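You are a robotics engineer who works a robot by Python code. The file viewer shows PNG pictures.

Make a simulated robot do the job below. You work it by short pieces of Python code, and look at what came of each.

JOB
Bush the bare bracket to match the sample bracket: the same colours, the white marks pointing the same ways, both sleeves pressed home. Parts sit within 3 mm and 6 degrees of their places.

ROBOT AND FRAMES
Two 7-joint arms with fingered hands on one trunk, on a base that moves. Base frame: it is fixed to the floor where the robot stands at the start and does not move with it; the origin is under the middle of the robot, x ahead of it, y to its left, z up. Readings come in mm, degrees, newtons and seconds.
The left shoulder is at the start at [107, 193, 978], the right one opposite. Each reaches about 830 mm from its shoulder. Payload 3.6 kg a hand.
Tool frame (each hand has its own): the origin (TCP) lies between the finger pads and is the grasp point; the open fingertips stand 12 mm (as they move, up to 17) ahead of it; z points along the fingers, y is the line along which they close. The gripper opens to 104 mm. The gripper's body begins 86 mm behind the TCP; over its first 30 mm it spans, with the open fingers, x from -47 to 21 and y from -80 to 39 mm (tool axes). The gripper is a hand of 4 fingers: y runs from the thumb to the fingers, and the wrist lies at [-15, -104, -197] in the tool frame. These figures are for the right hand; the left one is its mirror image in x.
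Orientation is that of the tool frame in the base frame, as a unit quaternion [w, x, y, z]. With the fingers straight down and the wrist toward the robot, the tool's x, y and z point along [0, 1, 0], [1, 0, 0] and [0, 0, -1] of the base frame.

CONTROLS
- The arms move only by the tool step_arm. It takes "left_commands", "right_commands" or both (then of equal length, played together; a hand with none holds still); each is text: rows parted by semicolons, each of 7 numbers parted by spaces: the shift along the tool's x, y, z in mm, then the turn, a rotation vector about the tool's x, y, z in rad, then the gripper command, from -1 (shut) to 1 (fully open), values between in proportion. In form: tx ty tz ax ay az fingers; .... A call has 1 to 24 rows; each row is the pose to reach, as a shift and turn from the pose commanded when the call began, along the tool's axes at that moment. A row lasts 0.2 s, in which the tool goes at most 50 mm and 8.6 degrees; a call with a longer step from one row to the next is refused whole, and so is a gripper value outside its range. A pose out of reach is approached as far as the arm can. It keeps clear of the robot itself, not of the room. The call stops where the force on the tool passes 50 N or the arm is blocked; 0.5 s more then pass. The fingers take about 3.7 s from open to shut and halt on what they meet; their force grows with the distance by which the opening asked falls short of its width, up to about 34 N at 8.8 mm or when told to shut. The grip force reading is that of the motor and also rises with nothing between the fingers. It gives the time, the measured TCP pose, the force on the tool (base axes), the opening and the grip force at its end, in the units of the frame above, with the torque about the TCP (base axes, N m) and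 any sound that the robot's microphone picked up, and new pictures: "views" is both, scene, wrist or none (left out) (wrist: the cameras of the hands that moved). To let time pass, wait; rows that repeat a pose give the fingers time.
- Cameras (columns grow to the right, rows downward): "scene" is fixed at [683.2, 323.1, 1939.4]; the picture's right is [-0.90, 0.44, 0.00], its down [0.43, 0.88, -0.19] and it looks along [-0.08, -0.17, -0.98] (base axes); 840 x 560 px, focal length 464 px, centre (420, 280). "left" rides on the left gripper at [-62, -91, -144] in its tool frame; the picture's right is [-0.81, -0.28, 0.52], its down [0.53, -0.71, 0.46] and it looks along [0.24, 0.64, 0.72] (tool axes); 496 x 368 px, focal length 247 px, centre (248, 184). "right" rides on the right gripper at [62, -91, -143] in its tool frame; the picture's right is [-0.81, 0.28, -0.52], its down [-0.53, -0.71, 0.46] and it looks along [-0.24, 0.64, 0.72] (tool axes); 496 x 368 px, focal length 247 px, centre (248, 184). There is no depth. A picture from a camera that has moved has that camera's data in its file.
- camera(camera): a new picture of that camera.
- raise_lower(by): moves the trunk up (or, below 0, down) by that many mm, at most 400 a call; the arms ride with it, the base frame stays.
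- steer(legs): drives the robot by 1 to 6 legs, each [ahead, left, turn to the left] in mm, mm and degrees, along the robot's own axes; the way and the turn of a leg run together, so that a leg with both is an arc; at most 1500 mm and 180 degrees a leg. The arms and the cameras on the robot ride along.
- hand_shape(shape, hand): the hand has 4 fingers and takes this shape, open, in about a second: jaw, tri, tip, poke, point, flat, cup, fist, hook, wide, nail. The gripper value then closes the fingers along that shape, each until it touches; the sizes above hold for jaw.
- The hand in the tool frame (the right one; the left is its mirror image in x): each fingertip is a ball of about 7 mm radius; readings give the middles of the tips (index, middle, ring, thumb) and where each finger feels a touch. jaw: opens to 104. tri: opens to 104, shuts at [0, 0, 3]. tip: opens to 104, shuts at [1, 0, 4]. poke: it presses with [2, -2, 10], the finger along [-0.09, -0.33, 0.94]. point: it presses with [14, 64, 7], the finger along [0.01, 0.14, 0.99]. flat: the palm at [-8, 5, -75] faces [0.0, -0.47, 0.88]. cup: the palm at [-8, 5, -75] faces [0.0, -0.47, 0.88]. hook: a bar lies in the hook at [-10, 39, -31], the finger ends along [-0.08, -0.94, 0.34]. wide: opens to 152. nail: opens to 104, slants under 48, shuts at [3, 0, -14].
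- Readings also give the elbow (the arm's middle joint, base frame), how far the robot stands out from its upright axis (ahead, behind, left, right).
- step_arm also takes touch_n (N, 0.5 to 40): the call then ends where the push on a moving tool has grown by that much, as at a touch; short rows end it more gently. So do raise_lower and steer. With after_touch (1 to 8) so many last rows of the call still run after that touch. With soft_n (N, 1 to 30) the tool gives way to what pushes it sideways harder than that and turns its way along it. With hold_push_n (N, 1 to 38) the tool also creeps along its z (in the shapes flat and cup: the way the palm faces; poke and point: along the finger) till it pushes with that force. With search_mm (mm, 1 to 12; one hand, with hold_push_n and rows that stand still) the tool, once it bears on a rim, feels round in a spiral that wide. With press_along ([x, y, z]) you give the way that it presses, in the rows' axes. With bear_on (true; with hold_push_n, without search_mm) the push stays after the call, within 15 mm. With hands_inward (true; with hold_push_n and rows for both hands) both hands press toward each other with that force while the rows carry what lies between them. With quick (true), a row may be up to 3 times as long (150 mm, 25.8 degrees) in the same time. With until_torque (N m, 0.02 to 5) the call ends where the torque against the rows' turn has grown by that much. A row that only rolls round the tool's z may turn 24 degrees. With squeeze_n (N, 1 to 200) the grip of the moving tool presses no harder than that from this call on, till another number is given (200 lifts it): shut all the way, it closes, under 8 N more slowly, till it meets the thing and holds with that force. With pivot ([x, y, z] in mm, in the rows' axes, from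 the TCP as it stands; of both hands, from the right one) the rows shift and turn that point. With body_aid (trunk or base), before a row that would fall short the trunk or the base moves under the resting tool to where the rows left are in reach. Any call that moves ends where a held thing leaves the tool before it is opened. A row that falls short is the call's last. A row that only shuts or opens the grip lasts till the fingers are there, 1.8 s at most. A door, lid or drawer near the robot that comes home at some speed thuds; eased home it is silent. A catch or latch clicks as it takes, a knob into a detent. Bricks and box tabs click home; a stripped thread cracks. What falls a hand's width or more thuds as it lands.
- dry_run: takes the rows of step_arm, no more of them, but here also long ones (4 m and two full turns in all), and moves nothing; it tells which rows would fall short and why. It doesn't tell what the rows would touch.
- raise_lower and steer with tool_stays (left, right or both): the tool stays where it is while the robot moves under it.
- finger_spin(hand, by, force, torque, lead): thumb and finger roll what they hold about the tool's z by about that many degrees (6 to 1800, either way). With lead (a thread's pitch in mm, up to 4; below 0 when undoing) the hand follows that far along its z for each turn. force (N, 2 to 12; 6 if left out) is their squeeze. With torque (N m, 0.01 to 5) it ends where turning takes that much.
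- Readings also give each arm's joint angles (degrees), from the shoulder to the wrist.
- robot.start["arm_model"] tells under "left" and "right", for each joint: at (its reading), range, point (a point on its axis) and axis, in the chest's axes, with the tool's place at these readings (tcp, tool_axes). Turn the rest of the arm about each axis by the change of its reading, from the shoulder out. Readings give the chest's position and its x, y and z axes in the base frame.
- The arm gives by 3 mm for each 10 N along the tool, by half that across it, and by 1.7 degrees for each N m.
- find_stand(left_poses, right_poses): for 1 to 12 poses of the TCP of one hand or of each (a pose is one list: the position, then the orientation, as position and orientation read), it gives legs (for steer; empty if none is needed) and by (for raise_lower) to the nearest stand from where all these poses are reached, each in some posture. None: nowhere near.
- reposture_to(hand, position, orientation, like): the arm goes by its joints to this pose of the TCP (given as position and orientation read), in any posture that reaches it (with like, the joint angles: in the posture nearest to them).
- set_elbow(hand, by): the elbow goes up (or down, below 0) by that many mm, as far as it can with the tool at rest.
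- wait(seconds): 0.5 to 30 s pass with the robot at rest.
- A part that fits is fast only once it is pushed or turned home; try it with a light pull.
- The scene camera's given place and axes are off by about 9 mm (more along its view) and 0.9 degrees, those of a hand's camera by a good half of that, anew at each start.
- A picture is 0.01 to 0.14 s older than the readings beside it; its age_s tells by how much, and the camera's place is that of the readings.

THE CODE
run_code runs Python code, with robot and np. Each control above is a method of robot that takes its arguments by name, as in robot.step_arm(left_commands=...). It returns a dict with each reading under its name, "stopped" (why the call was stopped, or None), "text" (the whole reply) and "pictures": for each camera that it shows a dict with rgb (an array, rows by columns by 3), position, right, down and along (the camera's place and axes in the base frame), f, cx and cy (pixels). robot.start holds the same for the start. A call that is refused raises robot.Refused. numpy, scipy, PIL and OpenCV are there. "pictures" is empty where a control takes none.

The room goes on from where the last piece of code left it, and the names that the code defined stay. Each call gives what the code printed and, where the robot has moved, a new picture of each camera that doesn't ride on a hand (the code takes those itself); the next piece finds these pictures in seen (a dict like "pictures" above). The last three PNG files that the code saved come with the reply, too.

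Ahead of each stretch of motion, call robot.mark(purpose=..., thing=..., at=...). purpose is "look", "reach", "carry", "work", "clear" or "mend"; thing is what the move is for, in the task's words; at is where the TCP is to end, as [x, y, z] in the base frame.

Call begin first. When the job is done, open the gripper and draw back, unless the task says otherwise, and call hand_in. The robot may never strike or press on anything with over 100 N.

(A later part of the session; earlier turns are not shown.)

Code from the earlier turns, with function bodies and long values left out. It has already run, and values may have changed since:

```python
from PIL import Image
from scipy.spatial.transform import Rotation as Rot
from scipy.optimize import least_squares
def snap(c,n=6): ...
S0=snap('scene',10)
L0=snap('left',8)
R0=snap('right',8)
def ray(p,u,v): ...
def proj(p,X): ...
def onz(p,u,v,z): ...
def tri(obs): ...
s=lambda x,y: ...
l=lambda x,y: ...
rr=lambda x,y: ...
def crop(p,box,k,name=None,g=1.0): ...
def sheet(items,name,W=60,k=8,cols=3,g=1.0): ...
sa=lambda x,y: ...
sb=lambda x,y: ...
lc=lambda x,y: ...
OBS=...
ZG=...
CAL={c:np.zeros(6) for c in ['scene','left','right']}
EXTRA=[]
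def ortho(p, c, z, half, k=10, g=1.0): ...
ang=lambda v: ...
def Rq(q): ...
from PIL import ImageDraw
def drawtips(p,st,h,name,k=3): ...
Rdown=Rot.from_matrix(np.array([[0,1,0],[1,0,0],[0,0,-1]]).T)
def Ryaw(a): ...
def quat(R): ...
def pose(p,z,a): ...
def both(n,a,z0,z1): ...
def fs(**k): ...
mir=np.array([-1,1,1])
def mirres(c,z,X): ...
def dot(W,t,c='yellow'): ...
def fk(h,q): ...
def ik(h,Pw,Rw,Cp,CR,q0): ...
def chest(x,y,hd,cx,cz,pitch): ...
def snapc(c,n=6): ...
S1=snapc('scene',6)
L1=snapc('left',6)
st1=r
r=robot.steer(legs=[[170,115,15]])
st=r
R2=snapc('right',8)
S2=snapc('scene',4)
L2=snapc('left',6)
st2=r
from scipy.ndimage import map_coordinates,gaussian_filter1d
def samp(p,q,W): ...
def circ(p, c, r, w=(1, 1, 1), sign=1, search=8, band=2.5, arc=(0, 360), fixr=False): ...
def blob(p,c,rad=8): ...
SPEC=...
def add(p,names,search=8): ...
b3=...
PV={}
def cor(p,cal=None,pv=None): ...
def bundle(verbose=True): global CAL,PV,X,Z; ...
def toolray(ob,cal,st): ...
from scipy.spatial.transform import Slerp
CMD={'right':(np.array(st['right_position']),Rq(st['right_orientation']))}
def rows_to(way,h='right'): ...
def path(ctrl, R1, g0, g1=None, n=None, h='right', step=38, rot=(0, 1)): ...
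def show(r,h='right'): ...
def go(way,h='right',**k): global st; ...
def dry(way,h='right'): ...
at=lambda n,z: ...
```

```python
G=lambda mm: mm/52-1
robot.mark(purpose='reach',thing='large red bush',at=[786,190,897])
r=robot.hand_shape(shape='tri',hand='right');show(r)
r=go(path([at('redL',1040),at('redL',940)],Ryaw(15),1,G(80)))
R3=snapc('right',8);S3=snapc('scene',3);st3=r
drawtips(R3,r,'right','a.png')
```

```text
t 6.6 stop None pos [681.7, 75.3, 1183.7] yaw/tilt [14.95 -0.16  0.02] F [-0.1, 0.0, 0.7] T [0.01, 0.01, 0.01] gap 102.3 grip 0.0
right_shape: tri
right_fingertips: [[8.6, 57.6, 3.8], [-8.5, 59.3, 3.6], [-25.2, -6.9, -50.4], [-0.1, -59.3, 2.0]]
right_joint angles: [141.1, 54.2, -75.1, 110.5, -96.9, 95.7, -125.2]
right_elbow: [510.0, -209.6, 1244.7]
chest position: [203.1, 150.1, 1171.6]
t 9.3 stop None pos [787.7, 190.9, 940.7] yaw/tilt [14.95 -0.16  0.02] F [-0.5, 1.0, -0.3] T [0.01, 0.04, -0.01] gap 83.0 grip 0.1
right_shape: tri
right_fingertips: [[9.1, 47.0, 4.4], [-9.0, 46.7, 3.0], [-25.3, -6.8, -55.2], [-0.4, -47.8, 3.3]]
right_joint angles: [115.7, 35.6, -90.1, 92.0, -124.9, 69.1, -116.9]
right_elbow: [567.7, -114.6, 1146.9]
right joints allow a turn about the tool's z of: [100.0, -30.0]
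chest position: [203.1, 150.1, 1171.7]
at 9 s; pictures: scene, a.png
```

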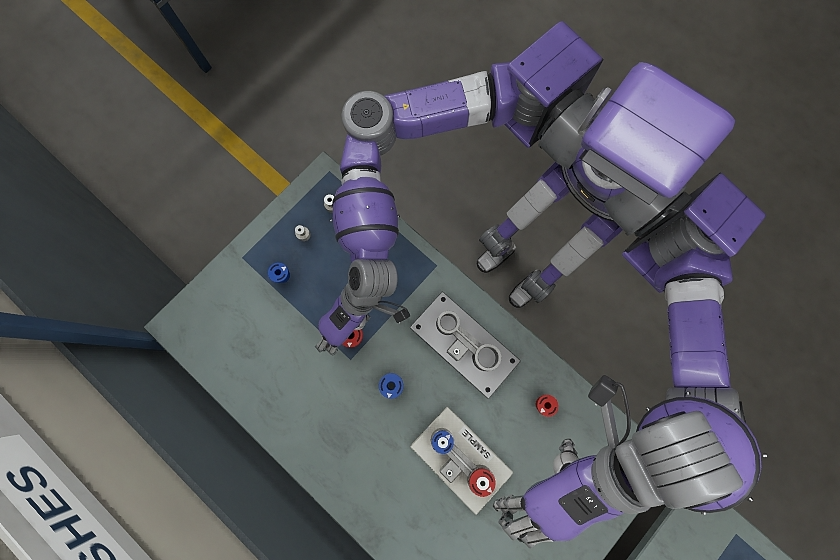

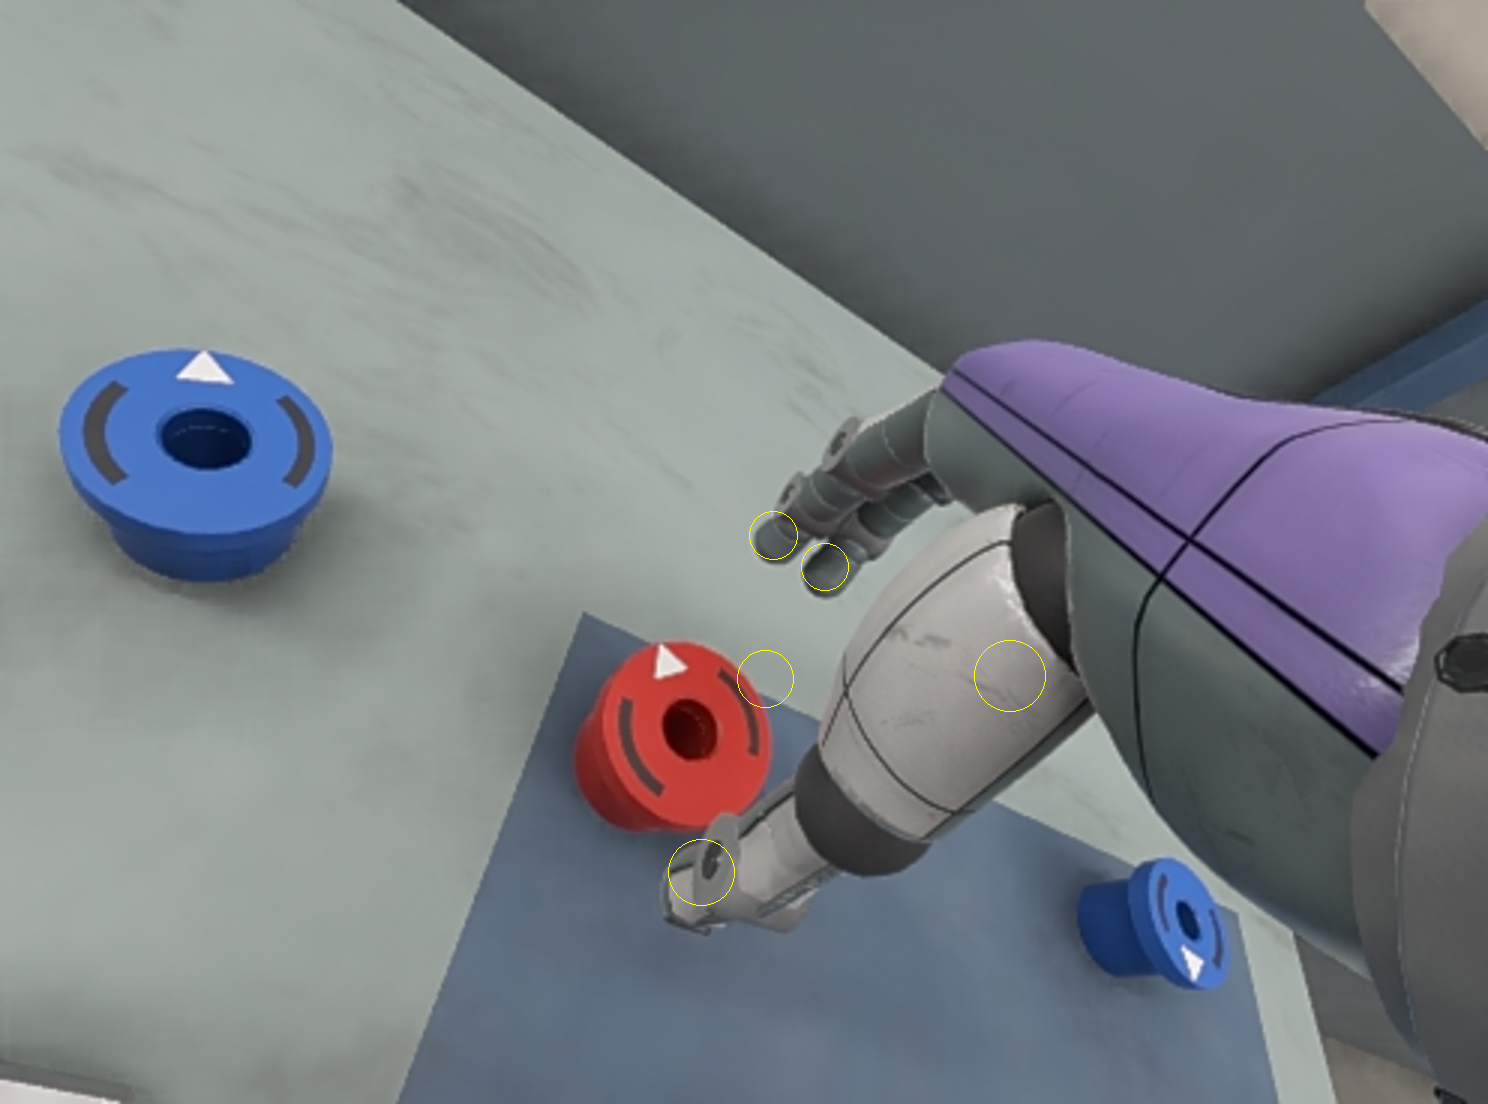

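```python
add(R3,['redL','blueL','blueS'],6)
for n in ['mredL','mblueL','mblueS']:
    for p in [R3,R2]:
        c=blob(p,X[n],8);OBS[n].append((p,*proj(cor(p),c),0.5));print(n,c-X[n])
OBS['C'].append((R3,583.5/3,611/3));OBS['B'].append((R3,1238/3,913/3,0.5))
sd=bundle(False)
for n in ['redL','blueS','eS','eL','slS','slL']: print(n,X[n],sd[2][n])
def overlay(p,circles,box,k,name=None,g=.8,dots=24):
    im=crop(p,box,k,g=g);d=ImageDraw.Draw(im);q=cor(p)
    for c,r,col,*ax in circles:
        a=np.linspace(0,2*np.pi,dots*2,endpoint=False);U=np.c_[np.cos(a),np.sin(a),0*a]
        if ax: U=ax[0].apply(U)
        for u,v in (proj(q,np.array(c)+r*U)-box[:2])*k: d.ellipse((u-1,v-1,u+1,v+1),fill=col)
    if name: im.save(name)
    return im
zt=Z['bt'];zm=Z['mat']
def bushc(c,big=True):
    F,B,H=(28,22.5,9) if big else (24,18.5,7);c=np.array(c);dz=lambda z:c-[0,0,z]
    return [(c,F,'yellow'),(c,H,'yellow'),(dz(6),F,'cyan'),(dz(38),B-1,'white')]
overlay(R3,bushc(X['blueL']),(10,105,130,205),10,'a.png');overlay(R3,bushc(X['blueS'],False),(350,275,420,340),14,'b.png');overlay(R3,bushc(X['redL']),(180,150,300,320),7,'c.png')
print('marks',ang(X['mredL']-X['redL']),ang(X['mblueS']-X['blueS']),'axis',ang(X['eL']-X['eS']),ang(X['h4']-X['h1']),ang(X['h3']-X['h2']))
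```

```text
redL [787.65 190.19 899.29] d [1.49 0.22] 9.02 0.1 72
blueL [754.17 330.62 899.29] d [1.47 0.02] 9.06 0.05 72
blueS [877.12 -14.67 899.29] d [ 2.21 -0.54] 6.86 0.11 72
mredL [ 1.89 -0.07  0.  ]
mredL [-0.2   0.35  0.  ]
mblueL [2.   0.99 0.  ]
mblueL [0.39 0.68 0.  ]
mblueS [ 3.18 -2.27  0.  ]
mblueS [ 0.5  -0.17  0.  ]
50.4 {'scene': array([-0.71,  2.12, -6.72,  0.12,  0.28,  0.14]), 'left': array([-2.5 , -6.1 ,  9.85,  0.42, -0.18,  0.25]), 'right': array([-4.55,  3.35, -6.8 ,  0.16, -0.02,  0.46])} 
sd {'scene': array([3.09, 2.93, 3.44, 0.14, 0.16, 0.11]), 'left': array([1.78, 1.99, 3.53, 0.11, 0.1 , 0.1 ]), 'right': array([1.78, 1.93, 3.65, 0.11, 0.09, 0.1 ])} 
 {'bt': (899.7, 3.7), 'e': (916.1, 3.8), 'h': (876.4, 3.8), 'lug': (911.0, 3.8), 'mat': (861.5, 3.8), 'pl': (874.6, 3.9), 'sP': (870.2, 3.9), 'sl': (903.1, 3.8), 'slug': (900.0, 100.0), 'st': (917.0, 3.9)}
pv [[ 0.13 -0.03  0.11 -0.    0.07 -0.02]
 [ 0.01  0.14 -0.19 -0.05  0.04  0.02]
 [-0.14  0.21 -0.06 -0.04 -0.05  0.02]
 [ 0.   -0.16 -0.15  0.05 -0.02  0.02]
 [ 0.06 -0.02  0.16  0.01 -0.02 -0.  ]
 [-0.05 -0.16  0.15  0.06 -0.03 -0.01]]
redL [786.71 190.03 899.65] [2.97 0.67 3.73]
blueS [875.45 -14.29 899.65] [3.26 0.8  3.73]
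eS [578.47 263.41 916.15] [2.69 0.63 3.81]
eL [536.26 370.31 916.15] [2.6  0.77 3.81]
slS [790.03 -83.85 903.15] [3.23 0.75 3.77]
slL [ 696.85 -120.2   903.15] [3.14 0.72 3.77]
marks 58.76738790008881 -170.33097116862325 axis 111.54922941452377 111.40324791795172 111.49209820817374
at 9 s; pictures: a.png, b.png, c.png
```

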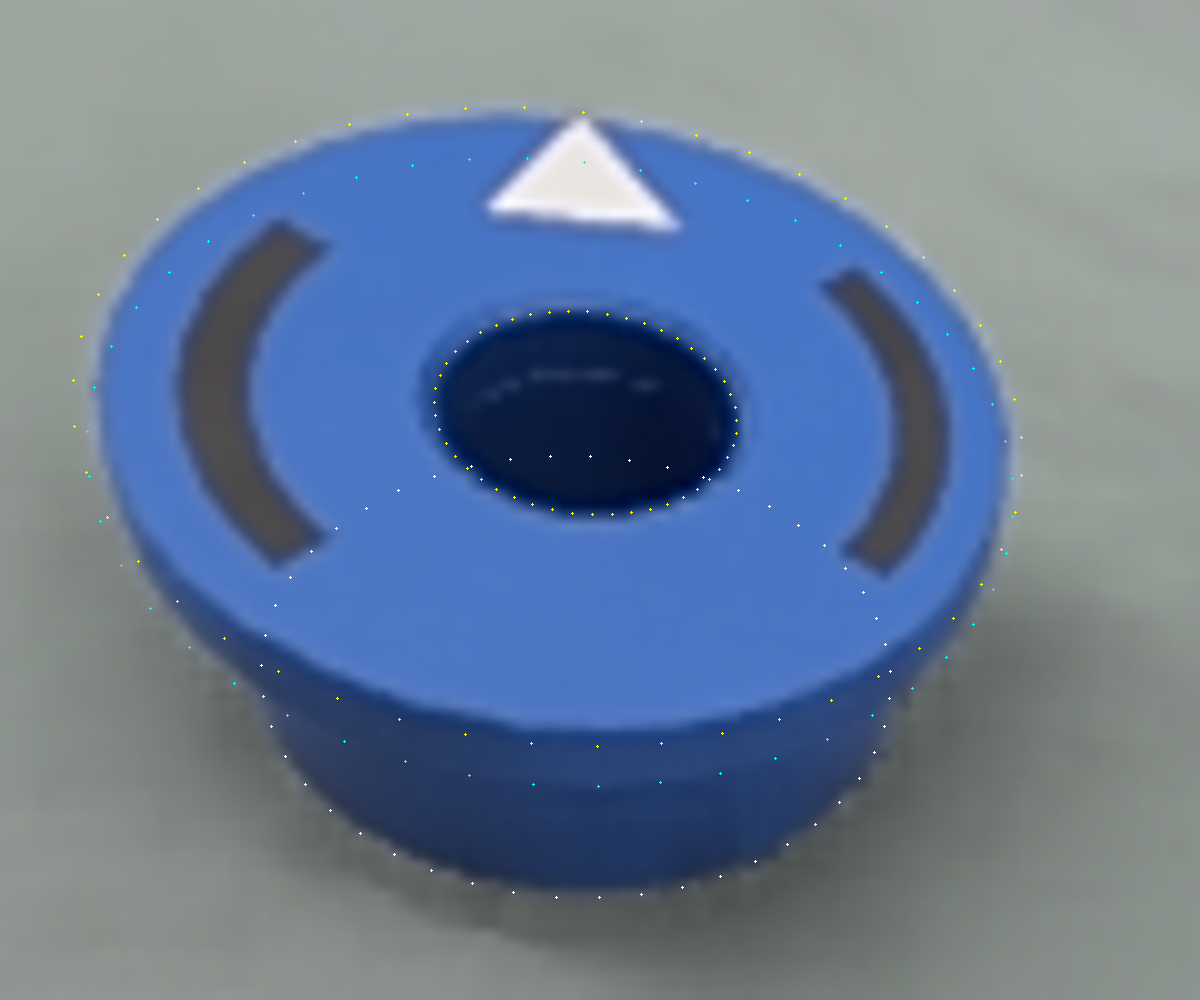

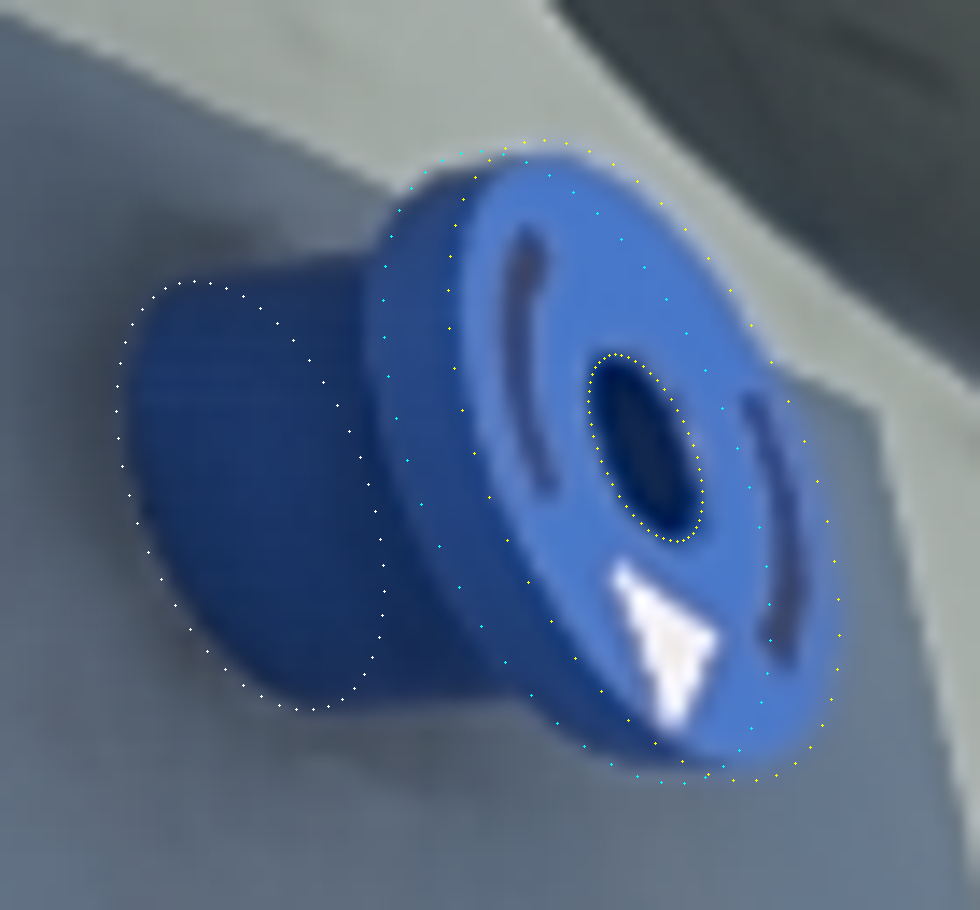

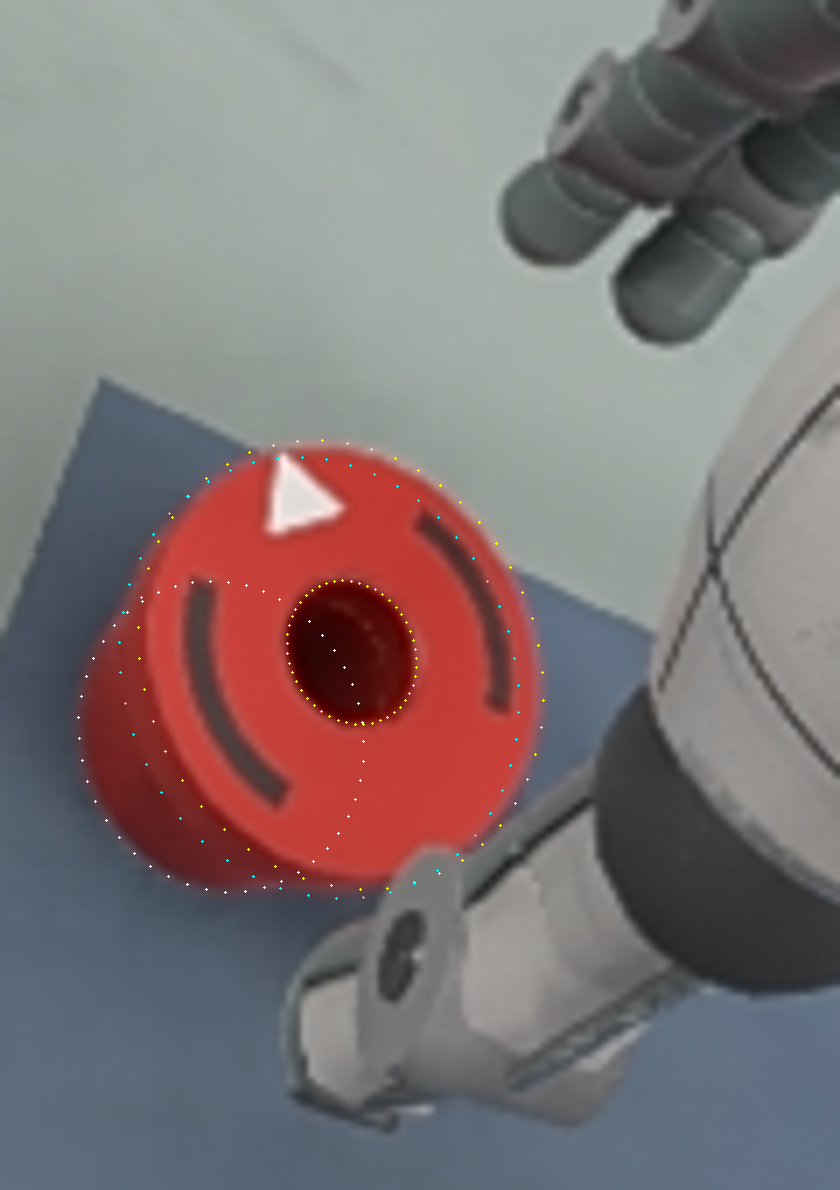

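```python
def handcrop(p,st,h,W=70,k=9,c=(0,10,-40)):
    q=cor(p);R=Rq(st[h+'_orientation']);P_=np.array(st[h+'_position']);u,v=proj(q,P_+R.apply(c));x0=int(u-W/2);y0=int(v-W/2)
    im=crop(p,(x0,y0,x0+W,y0+W),k,g=.8);d=ImageDraw.Draw(im)
    for t in st[h+'_fingertips']:
        Wp=R.apply(t)+P_;u,v=(proj(q,Wp)-[x0,y0])*k;r=7*q['f']/((Wp-q['position'])@q['along'])*k
        d.ellipse((u-r,v-r,u+r,v+r),outline='yellow')
    return im,(p,st,h,x0,y0,k)
its=[handcrop(S0,robot.start,'right',100,6),handcrop(S2,st2,'right',100,6),handcrop(S3,st3,'right',100,6),handcrop(S0,robot.start,'left',100,6),handcrop(S1,st1,'left',100,6),handcrop(S2,st2,'left',100,6)]
out=Image.new('RGB',(1800,1200))
for i,(im,_) in enumerate(its): out.paste(im,(600*(i%3),600*(i//3)))
out.save('a.png')
```

```text
at 9 s; pictures: a.png
```

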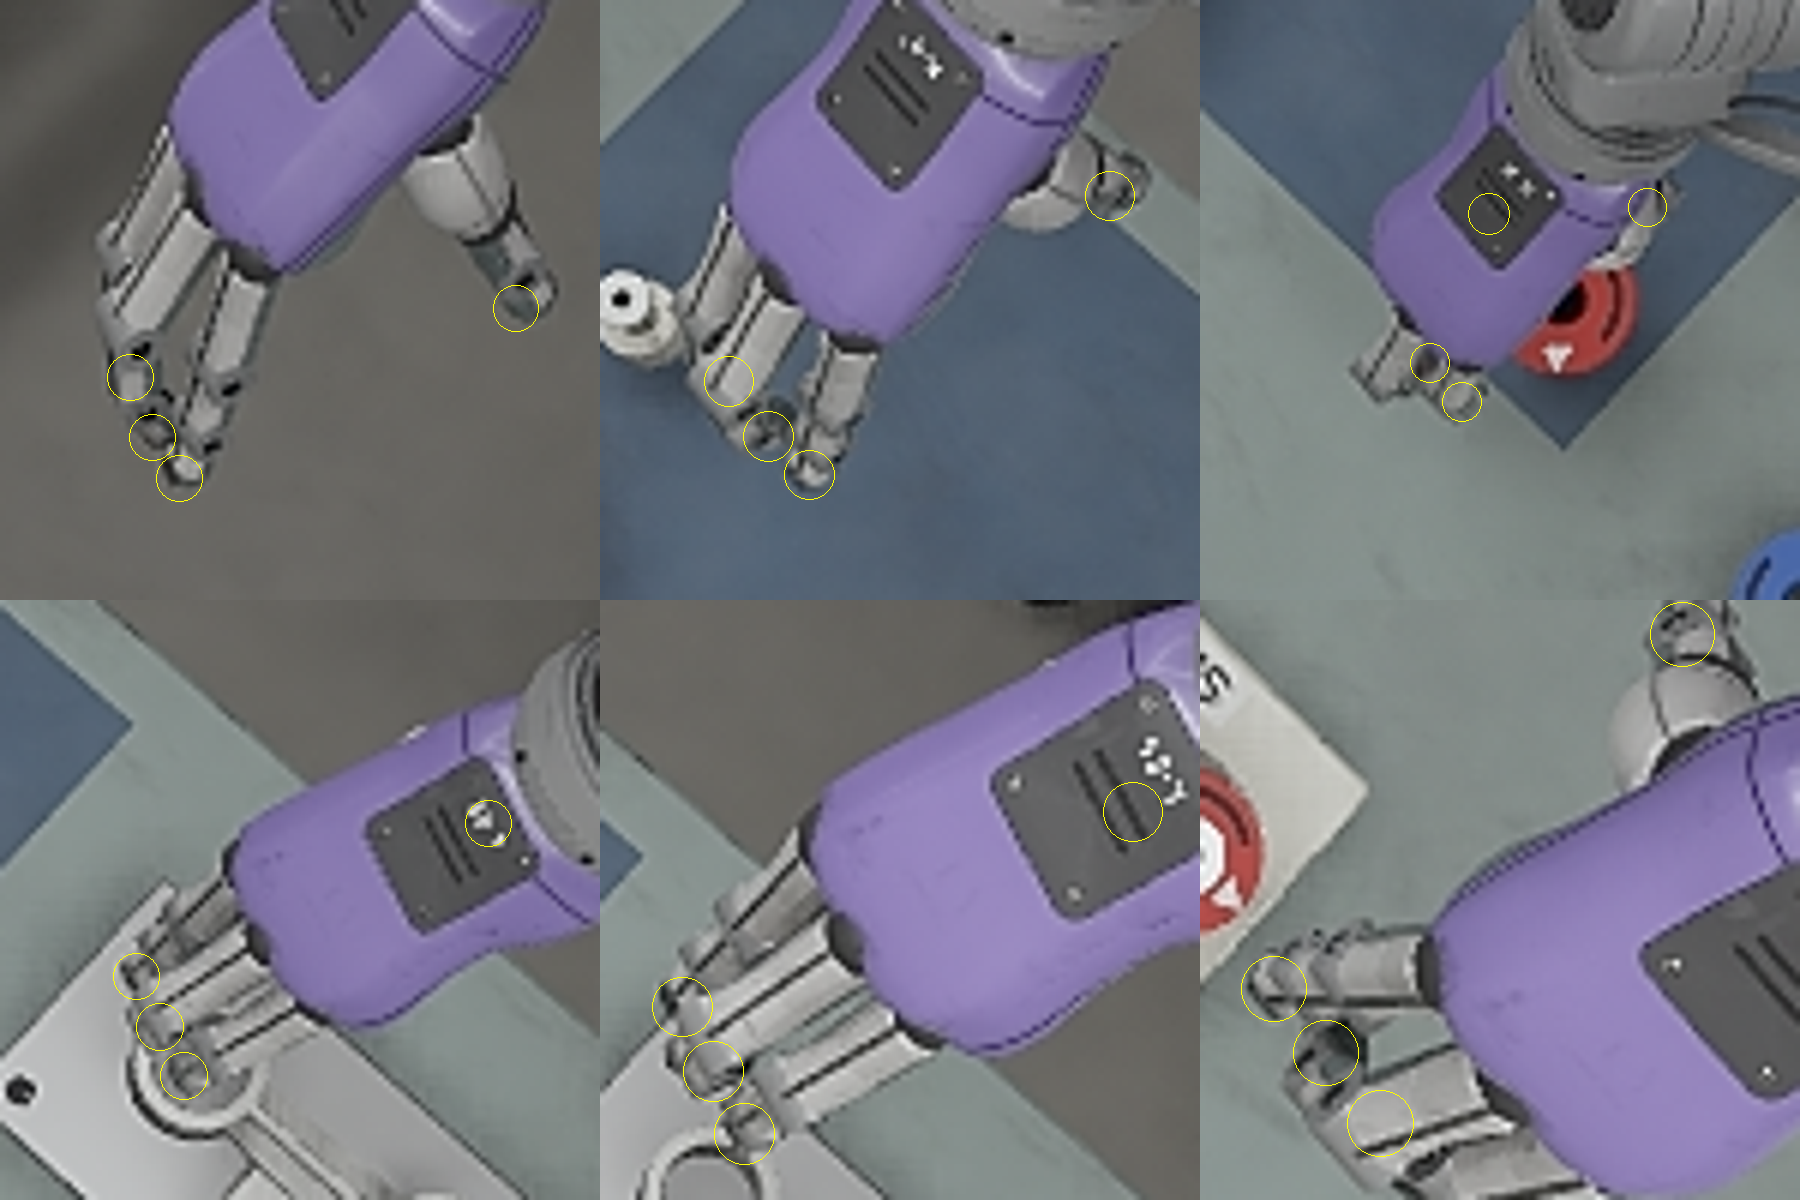

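```python
def hob(x,y):
    i=int(y//600)*3+int(x//600);p,s_,h,x0,y0,k=its[i][1]
    return (p,x0+(x%600)/k,y0+(y%600)/k,s_,h)
RIV=[[hob(324,79),hob(896,171),hob(1496,249),hob(387,831),hob(1014,782),hob(1674,964)],[hob(836,98),hob(422,911),hob(1074,893),hob(1767,1071)]]
def hray(ob,c):
    p,u,v,s_,h=ob;o,d=ray(cor(p,c,{}),u,v);R=Rq(s_[h+'_orientation']).inv();m=mir if h=='left' else 1
    return R.apply(o-s_[h+'_position'])*m,R.apply(d)*m
def rivres(c,z,X):
    r=[]
    for obs in RIV:
        rs=[hray(o,c) for o in obs];Ms=[np.eye(3)-np.outer(d,d) for o,d in rs]
        P_=np.linalg.solve(sum(Ms),sum(M@o for M,(o,d) in zip(Ms,rs)))
        r+=[M@(P_-o)/0.8 for M,(o,d) in zip(Ms,rs)]
    return np.concatenate(r)
TIPS=[(hob(181,471),0,1.5),(hob(811,470),0,1.5),(hob(1277,987),0,1.5),(hob(686,1003),0,1.5),((R3,180+553/7,150+214/7,st3,'right'),0,1.),((R3,180+668/7,150+290/7,st3,'right'),1,1.)]
def tipres(c,z,X):
    r=[]
    for ob,i,s_ in TIPS:
        o,d=hray(ob,c);t=np.array(ob[3][ob[4]+'_fingertips'][i])*(mir if ob[4]=='left' else 1)
        r.append((np.eye(3)-np.outer(d,d))@(t-o)/s_)
    return np.concatenate(r)
EXTRA+= [rivres,tipres]
sd=bundle(False)
for n in ['redL','blueS','eS','eL','slS','slL']: print(n,X[n],sd[2][n])
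print(rivres(CAL,Z,X),tipres(CAL,Z,X))
```

```text
58.8 {'scene': array([ 0.29,  4.2 , -5.92,  0.16,  0.16,  0.08]), 'left': array([-2.31, -7.  , 11.35,  0.38, -0.24,  0.21]), 'right': array([-4.54,  2.4 , -5.18,  0.23, -0.04,  0.41])} 
sd {'scene': array([1.35, 1.34, 1.34, 0.08, 0.09, 0.06]), 'left': array([0.67, 0.74, 1.22, 0.09, 0.1 , 0.08]), 'right': array([0.61, 0.63, 1.23, 0.09, 0.09, 0.08])} 
 {'bt': (899.0, 1.4), 'e': (915.3, 1.6), 'h': (875.6, 1.6), 'lug': (910.2, 1.7), 'mat': (860.7, 1.5), 'pl': (873.8, 1.7), 'sP': (869.9, 1.7), 'sl': (902.3, 1.4), 'slug': (900.0, 100.0), 'st': (916.7, 1.7)}
pv [[ 0.15 -0.03  0.1  -0.01  0.08 -0.02]
 [-0.15  0.27 -0.14 -0.04  0.02  0.02]
 [-0.17  0.25 -0.1  -0.05 -0.05  0.01]
 [ 0.03 -0.1  -0.16  0.04 -0.01  0.02]
 [ 0.1   0.01  0.15 -0.   -0.01 -0.01]
 [-0.1  -0.14  0.15  0.06 -0.05 -0.01]]
redL [788.42 190.74 898.98] [0.95 0.44 1.39]
blueS [877.5  -13.49 898.98] [1.06 0.64 1.39]
eS [580.1  263.84 915.3 ] [0.84 0.45 1.62]
eL [537.75 370.66 915.3 ] [0.88 0.57 1.62]
slS [792.19 -83.24 902.33] [1.01 0.68 1.42]
slL [ 699.04 -119.73  902.33] [0.93 0.67 1.42]
[-0.22  0.14 -0.14 -0.78 -1.14 -0.43  1.67 -0.18  0.32  1.16  1.47  0.17 -1.58 -0.18  0.19 -0.25 -0.1  -0.1   0.22  0.15  0.11  0.23 -0.31 -0.08
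 -0.24  0.14  0.06 -0.22  0.02 -0.09] [ 0.4  -0.44  0.2  -0.05 -0.25 -0.02  0.37 -0.01  0.11  0.49  0.02 -0.06  1.25  0.28  0.22  0.83  0.78 -0.33]
at 9 s; pictures: none, as the robot has not moved
```

```python
def sync(h='right'): CMD[h]=(np.array(st[h+'_position']),Rq(st[h+'_orientation']))
sync()
tg=at('redL',897)-Ryaw(15).apply([0,0.5,0])
robot.mark(purpose='reach',thing='large red bush',at=tg.tolist())
w=path([tg],Ryaw(15),G(80),G(68),n=4)
r=go(w+[(tg,Ryaw(15),-1)],squeeze_n=20)
R4=snapc('right',6);st4=r
drawtips(R4,r,'right','a.png')
print(circ(R4,X['redL'],9,(1,0,0)),blob(R4,X['mredL']))
```

```text
t 12.2 stop None pos [786.6, 191.3, 897.3] yaw/tilt [14.95 -0.16  0.02] F [-0.1, -0.8, 0.3] T [0.0, 0.01, -0.03] gap 45.6 grip 20.4
right_shape: tri
right_fingertips: [[9.2, 31.7, 4.1], [-9.4, 30.8, 3.5], [-24.9, -7.0, -60.1], [0.6, -31.1, 3.4]]
right_touch: [[7.7, 26.4, 4.1], [-8.3, 26.5, 2.6], -, [-1.5, -26.1, 2.8]]
right_joint angles: [111.3, 35.2, -91.8, 91.1, -129.6, 65.5, -114.5]
right_elbow: [570.8, -114.0, 1126.1]
right joints allow a turn about the tool's z of: [100.0, -30.0]
chest position: [203.1, 150.2, 1171.7]
(array([784.94, 190.49, 898.98]), np.float64(9.062790996143276), np.float64(0.10690955332557017), 72) [795.35 208.17 898.98]
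at 12 s; pictures: scene, a.png
```

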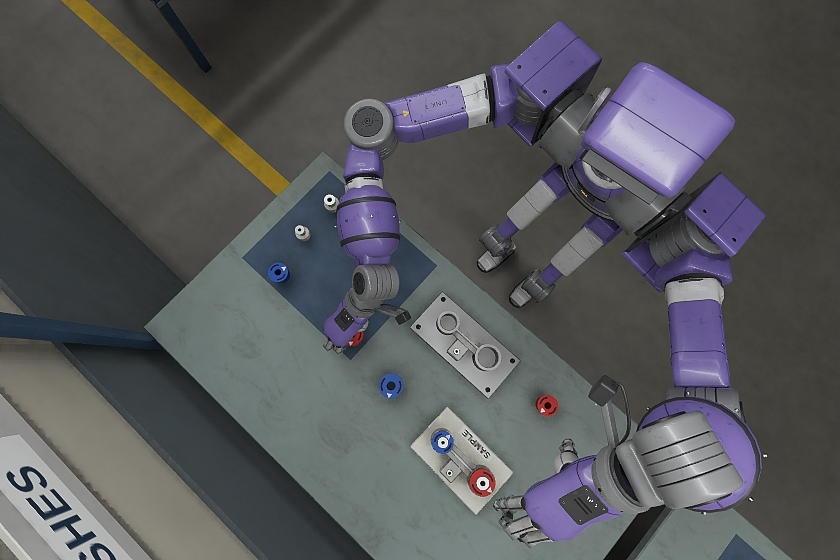

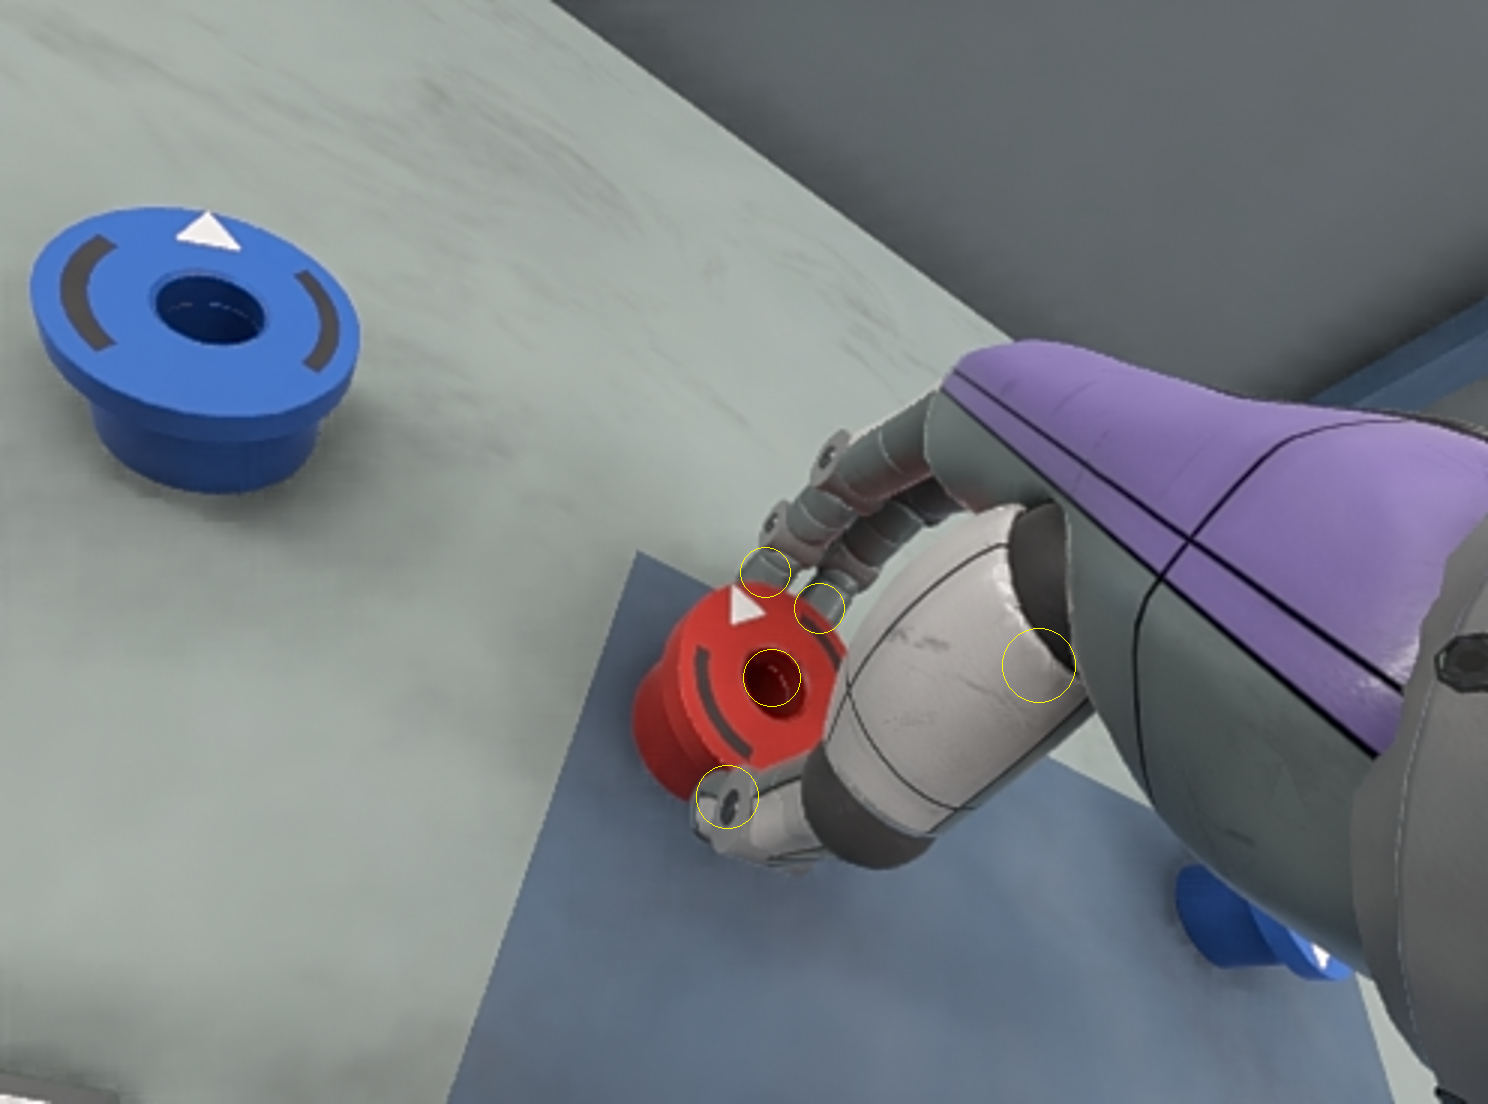

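```python
add(R4,['blueL'],5);OBS['C'].append((R4,637.5/3,550/3))
sync();p0=CMD['right'][0]
robot.mark(purpose='carry',thing='large red bush',at=at('eL',922).tolist())
w=path([p0+[0,0,70],p0+[0,0,120],at('eL',1015),at('eL',972)],Ryaw(66.8),-1,rot=(.12,.97));print(len(w));print(np.array([x[0] for x in w]))
dry(w)
```

```text
blueL [754.31 331.61 898.98] d [-0.67  0.42] 9.0 0.05 72
13
[[ 786.35  191.48  914.8 ]
 [ 783.28  193.69  937.54]
 [ 771.69  202.04  960.97]
 [ 750.78  217.11  978.4 ]
 [ 724.92  235.75  989.54]
 [ 696.79  256.03  996.31]
 [ 667.85  276.88  999.92]
 [ 639.19  297.54 1001.02]
 [ 611.77  317.3   999.99]
 [ 586.52  335.5   996.99]
 [ 564.42  351.43  992.  ]
 [ 546.74  364.17  984.45]
 [ 537.75  370.66  972.  ]]
every row is in reach
right fingertips at the last pose, as now bent (base frame): [[542.0, 401.0, 969.0], [559.0, 394.0, 970.0], [559.0, 353.0, 1034.0], [526.0, 342.0, 970.0]]
at 12 s; pictures: scene
```

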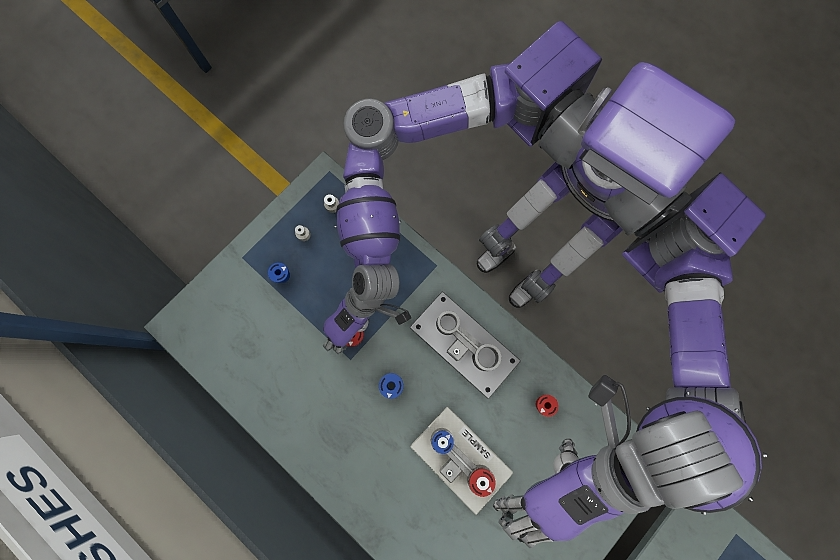

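```python
r=go(w)
R5=snapc('right',8);S5=snapc('scene',3);L5=snapc('left',6);st5=r
drawtips(R5,r,'right','a.png');crop(L5,(300,180,496,368),5,'b.png')
```

```text
t 14.4 stop stopped in row 9 (right hand): the held thing left the tool; the commanded pose is now the measured one pos [617.4, 311.4, 1000.7] yaw/tilt [51.32  0.4  -0.1 ] F [0.2, -0.9, 0.3] T [-0.02, -0.03, 0.02] gap 19.1 grip 0.0
right_shape: tri
right_fingertips: [[8.7, 17.9, 3.0], [-9.0, 19.7, 4.0], [-25.0, -8.3, -57.0], [-0.7, -15.8, 3.6]]
right_joint angles: [121.1, 27.1, -86.0, 110.6, -114.0, 69.5, -128.5]
right_elbow: [579.0, -66.0, 1176.0]
right joints allow a turn about the tool's z of: [160.0, -30.0]
chest position: [203.3, 150.9, 1171.5]
heard: thud
stopped in row 9 (right hand): the held thing left the tool; the commanded pose is now the measured one
at 15 s; pictures: scene, a.png, b.png
```

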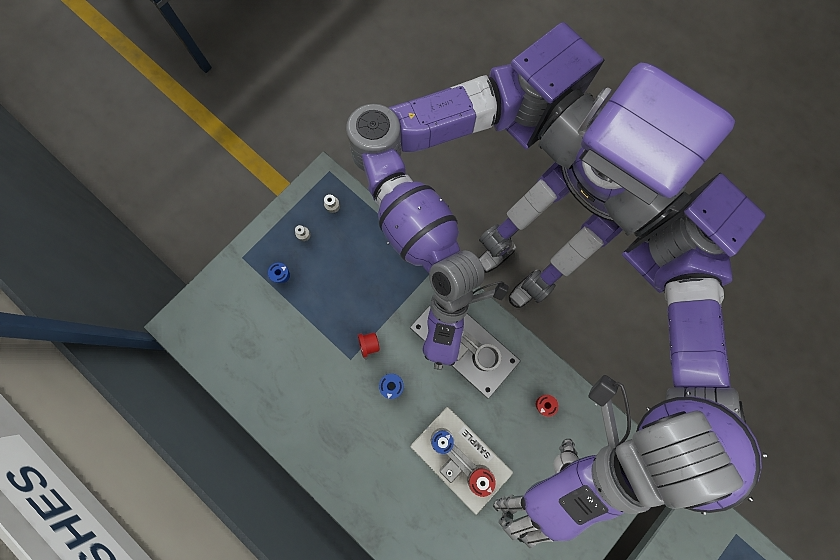

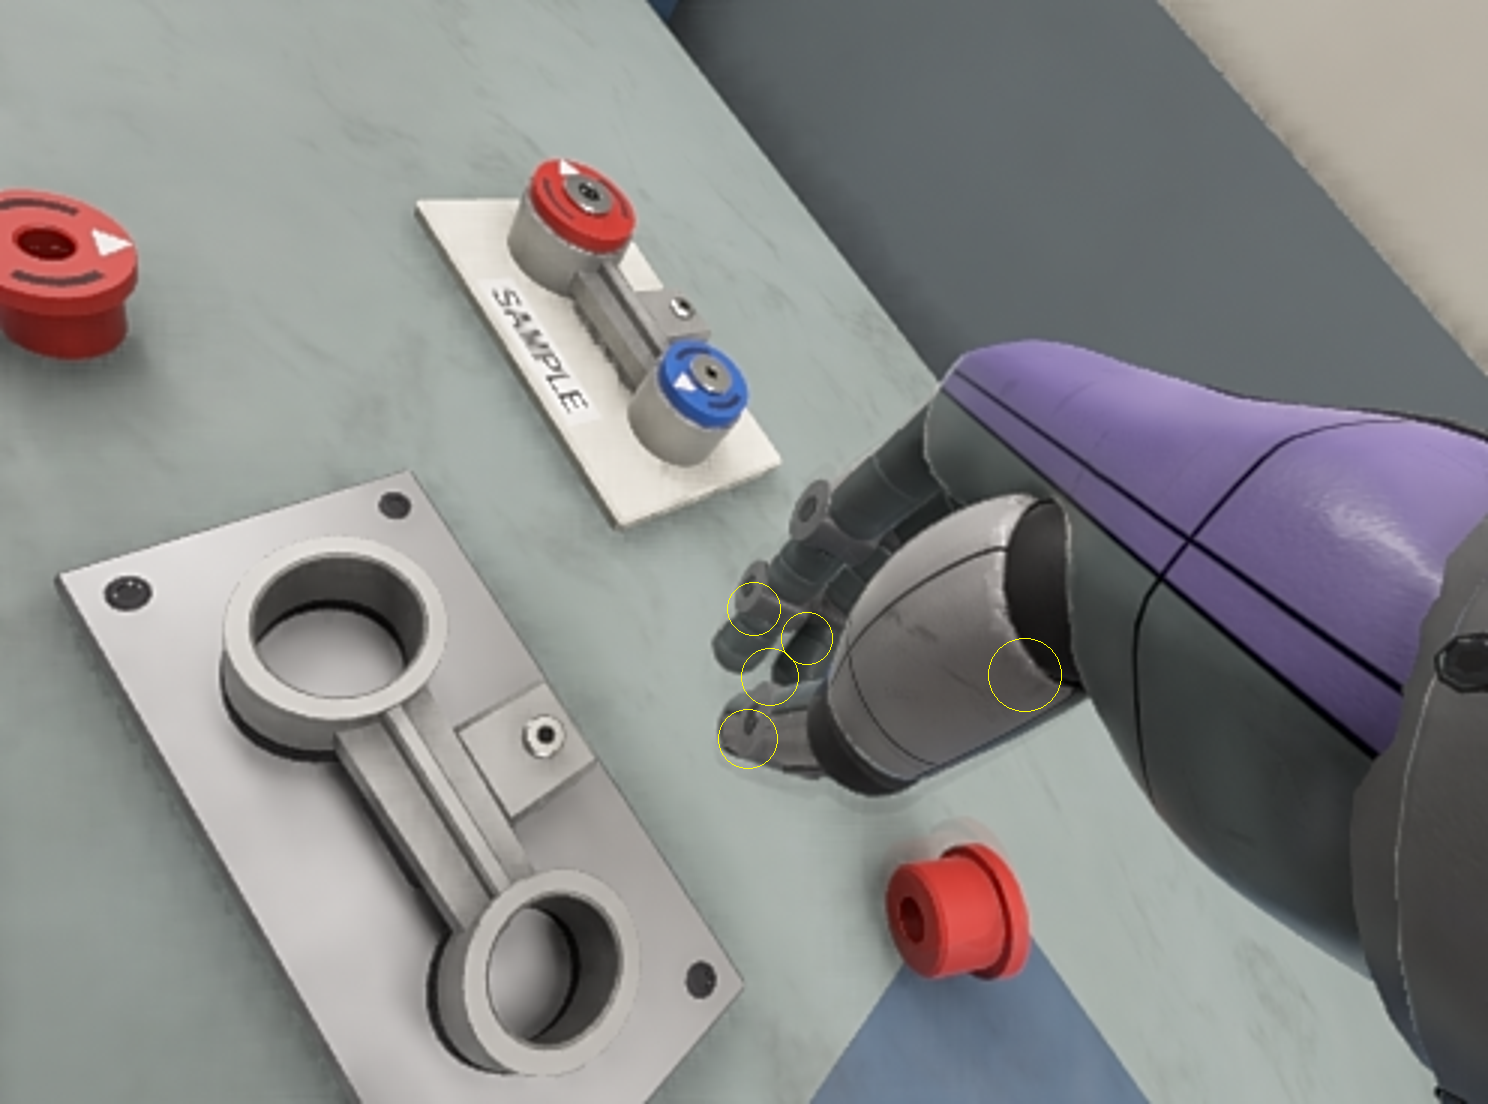

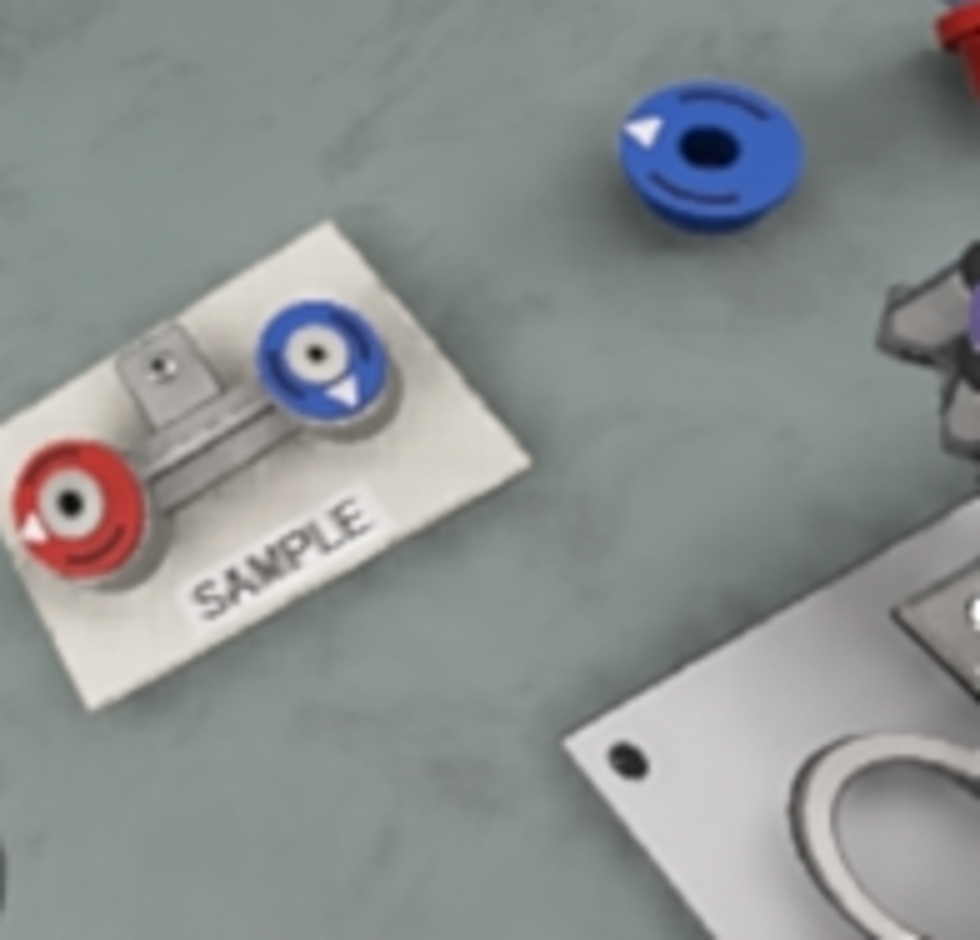

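```python
R5b=snapc('right',8);S5b=snapc('scene',4)
add(R5b,['h1','h3','h4','eS','eL','lug','sRed','sBlue'],5)
sd=bundle(False)
for n in ['redL','blueS','blueL','eS','eL','slS','slL']: print(n,X[n],sd[2][n])
print(circ(S5b,X['blueL'],9.2,(0,0,1)))
print(circ(R4,X['redL'],9,(1,0,0)))
out=Image.new('RGB',(1600,800));out.paste(crop(S5,(345,320,395,370),16),(0,0));out.paste(crop(S5b,(345,320,395,370),16),(800,0));out.save('a.png')
crop(R5b,(220,180,360,340),8,'b.png')
```

```text
h1 [642.79 239.03 875.56] d [-0.12 -0.98] 5.86 0.14 72
h3 [486.52 402.05 875.56] d [ 0.64 -1.65] 5.82 0.1 72
h4 [566.05 433.48 875.56] d [ 0.02 -1.84] 5.91 0.1 72
eS [580.1 262.4 915.3] d [-0.   -1.44] 18.63 0.17 72
eL [538.49 370.06 915.3 ] d [ 0.75 -0.6 ] 23.36 0.1 72
lug [593.09 327.48 910.18] d [ 0.18 -1.53] 2.96 0.05 72
sRed [668.65 591.76 916.75] d [-0.41 -2.35] 5.59 0.27 72
sBlue [706.05 483.14 916.75] d [-0.23 -2.14] 2.8 0.16 72
64.4 {'scene': array([ 0.64,  4.32, -5.26,  0.14,  0.1 ,  0.08]), 'left': array([-2.4 , -7.21, 12.41,  0.37, -0.22,  0.2 ]), 'right': array([-4.4 ,  2.15, -4.04,  0.24, -0.06,  0.39])} 
sd {'scene': array([1.31, 1.32, 1.24, 0.08, 0.08, 0.06]), 'left': array([0.65, 0.7 , 1.12, 0.09, 0.09, 0.07]), 'right': array([0.58, 0.57, 1.11, 0.08, 0.08, 0.07])} 
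 {'bt': (898.1, 1.3), 'e': (915.3, 1.4), 'h': (874.2, 1.4), 'lug': (909.3, 1.5), 'mat': (859.7, 1.4), 'pl': (872.8, 1.6), 'sP': (868.9, 1.6), 'sl': (901.5, 1.4), 'slug': (900.0, 100.0), 'st': (915.5, 1.4)}
pv [[ 0.12 -0.02  0.08 -0.02  0.07 -0.02]
 [-0.1   0.29 -0.13 -0.04  0.03  0.01]
 [-0.27  0.34 -0.16 -0.07 -0.07  0.01]
 [ 0.01 -0.05 -0.14  0.03 -0.02  0.01]
 [ 0.14  0.01  0.17 -0.01 -0.01 -0.02]
 [ 0.37  0.09  0.13 -0.01  0.06 -0.  ]
 [-0.12 -0.15  0.16  0.07 -0.05  0.01]
 [-0.14 -0.34 -0.1   0.06 -0.04  0.01]]
redL [789.24 190.78 898.12] [0.86 0.41 1.28]
blueS [878.4  -13.5  898.12] [0.97 0.6  1.28]
blueL [755.74 331.31 898.12] [0.83 0.47 1.28]
eS [580.62 263.7  915.25] [0.72 0.39 1.4 ]
eL [538.72 370.84 915.25] [0.72 0.53 1.4 ]
slS [793.06 -83.28 901.53] [0.92 0.64 1.36]
slL [ 699.9  -119.77  901.53] [0.84 0.63 1.36]
(array([755.69, 332.28, 898.12]), np.float64(9.379701842026991), np.float64(0.14914440585280175), 72)
(array([786.46, 189.94, 898.12]), np.float64(9.085848526903634), np.float64(0.1041664805104201), 72)
at 15 s; pictures: a.png, b.png
```

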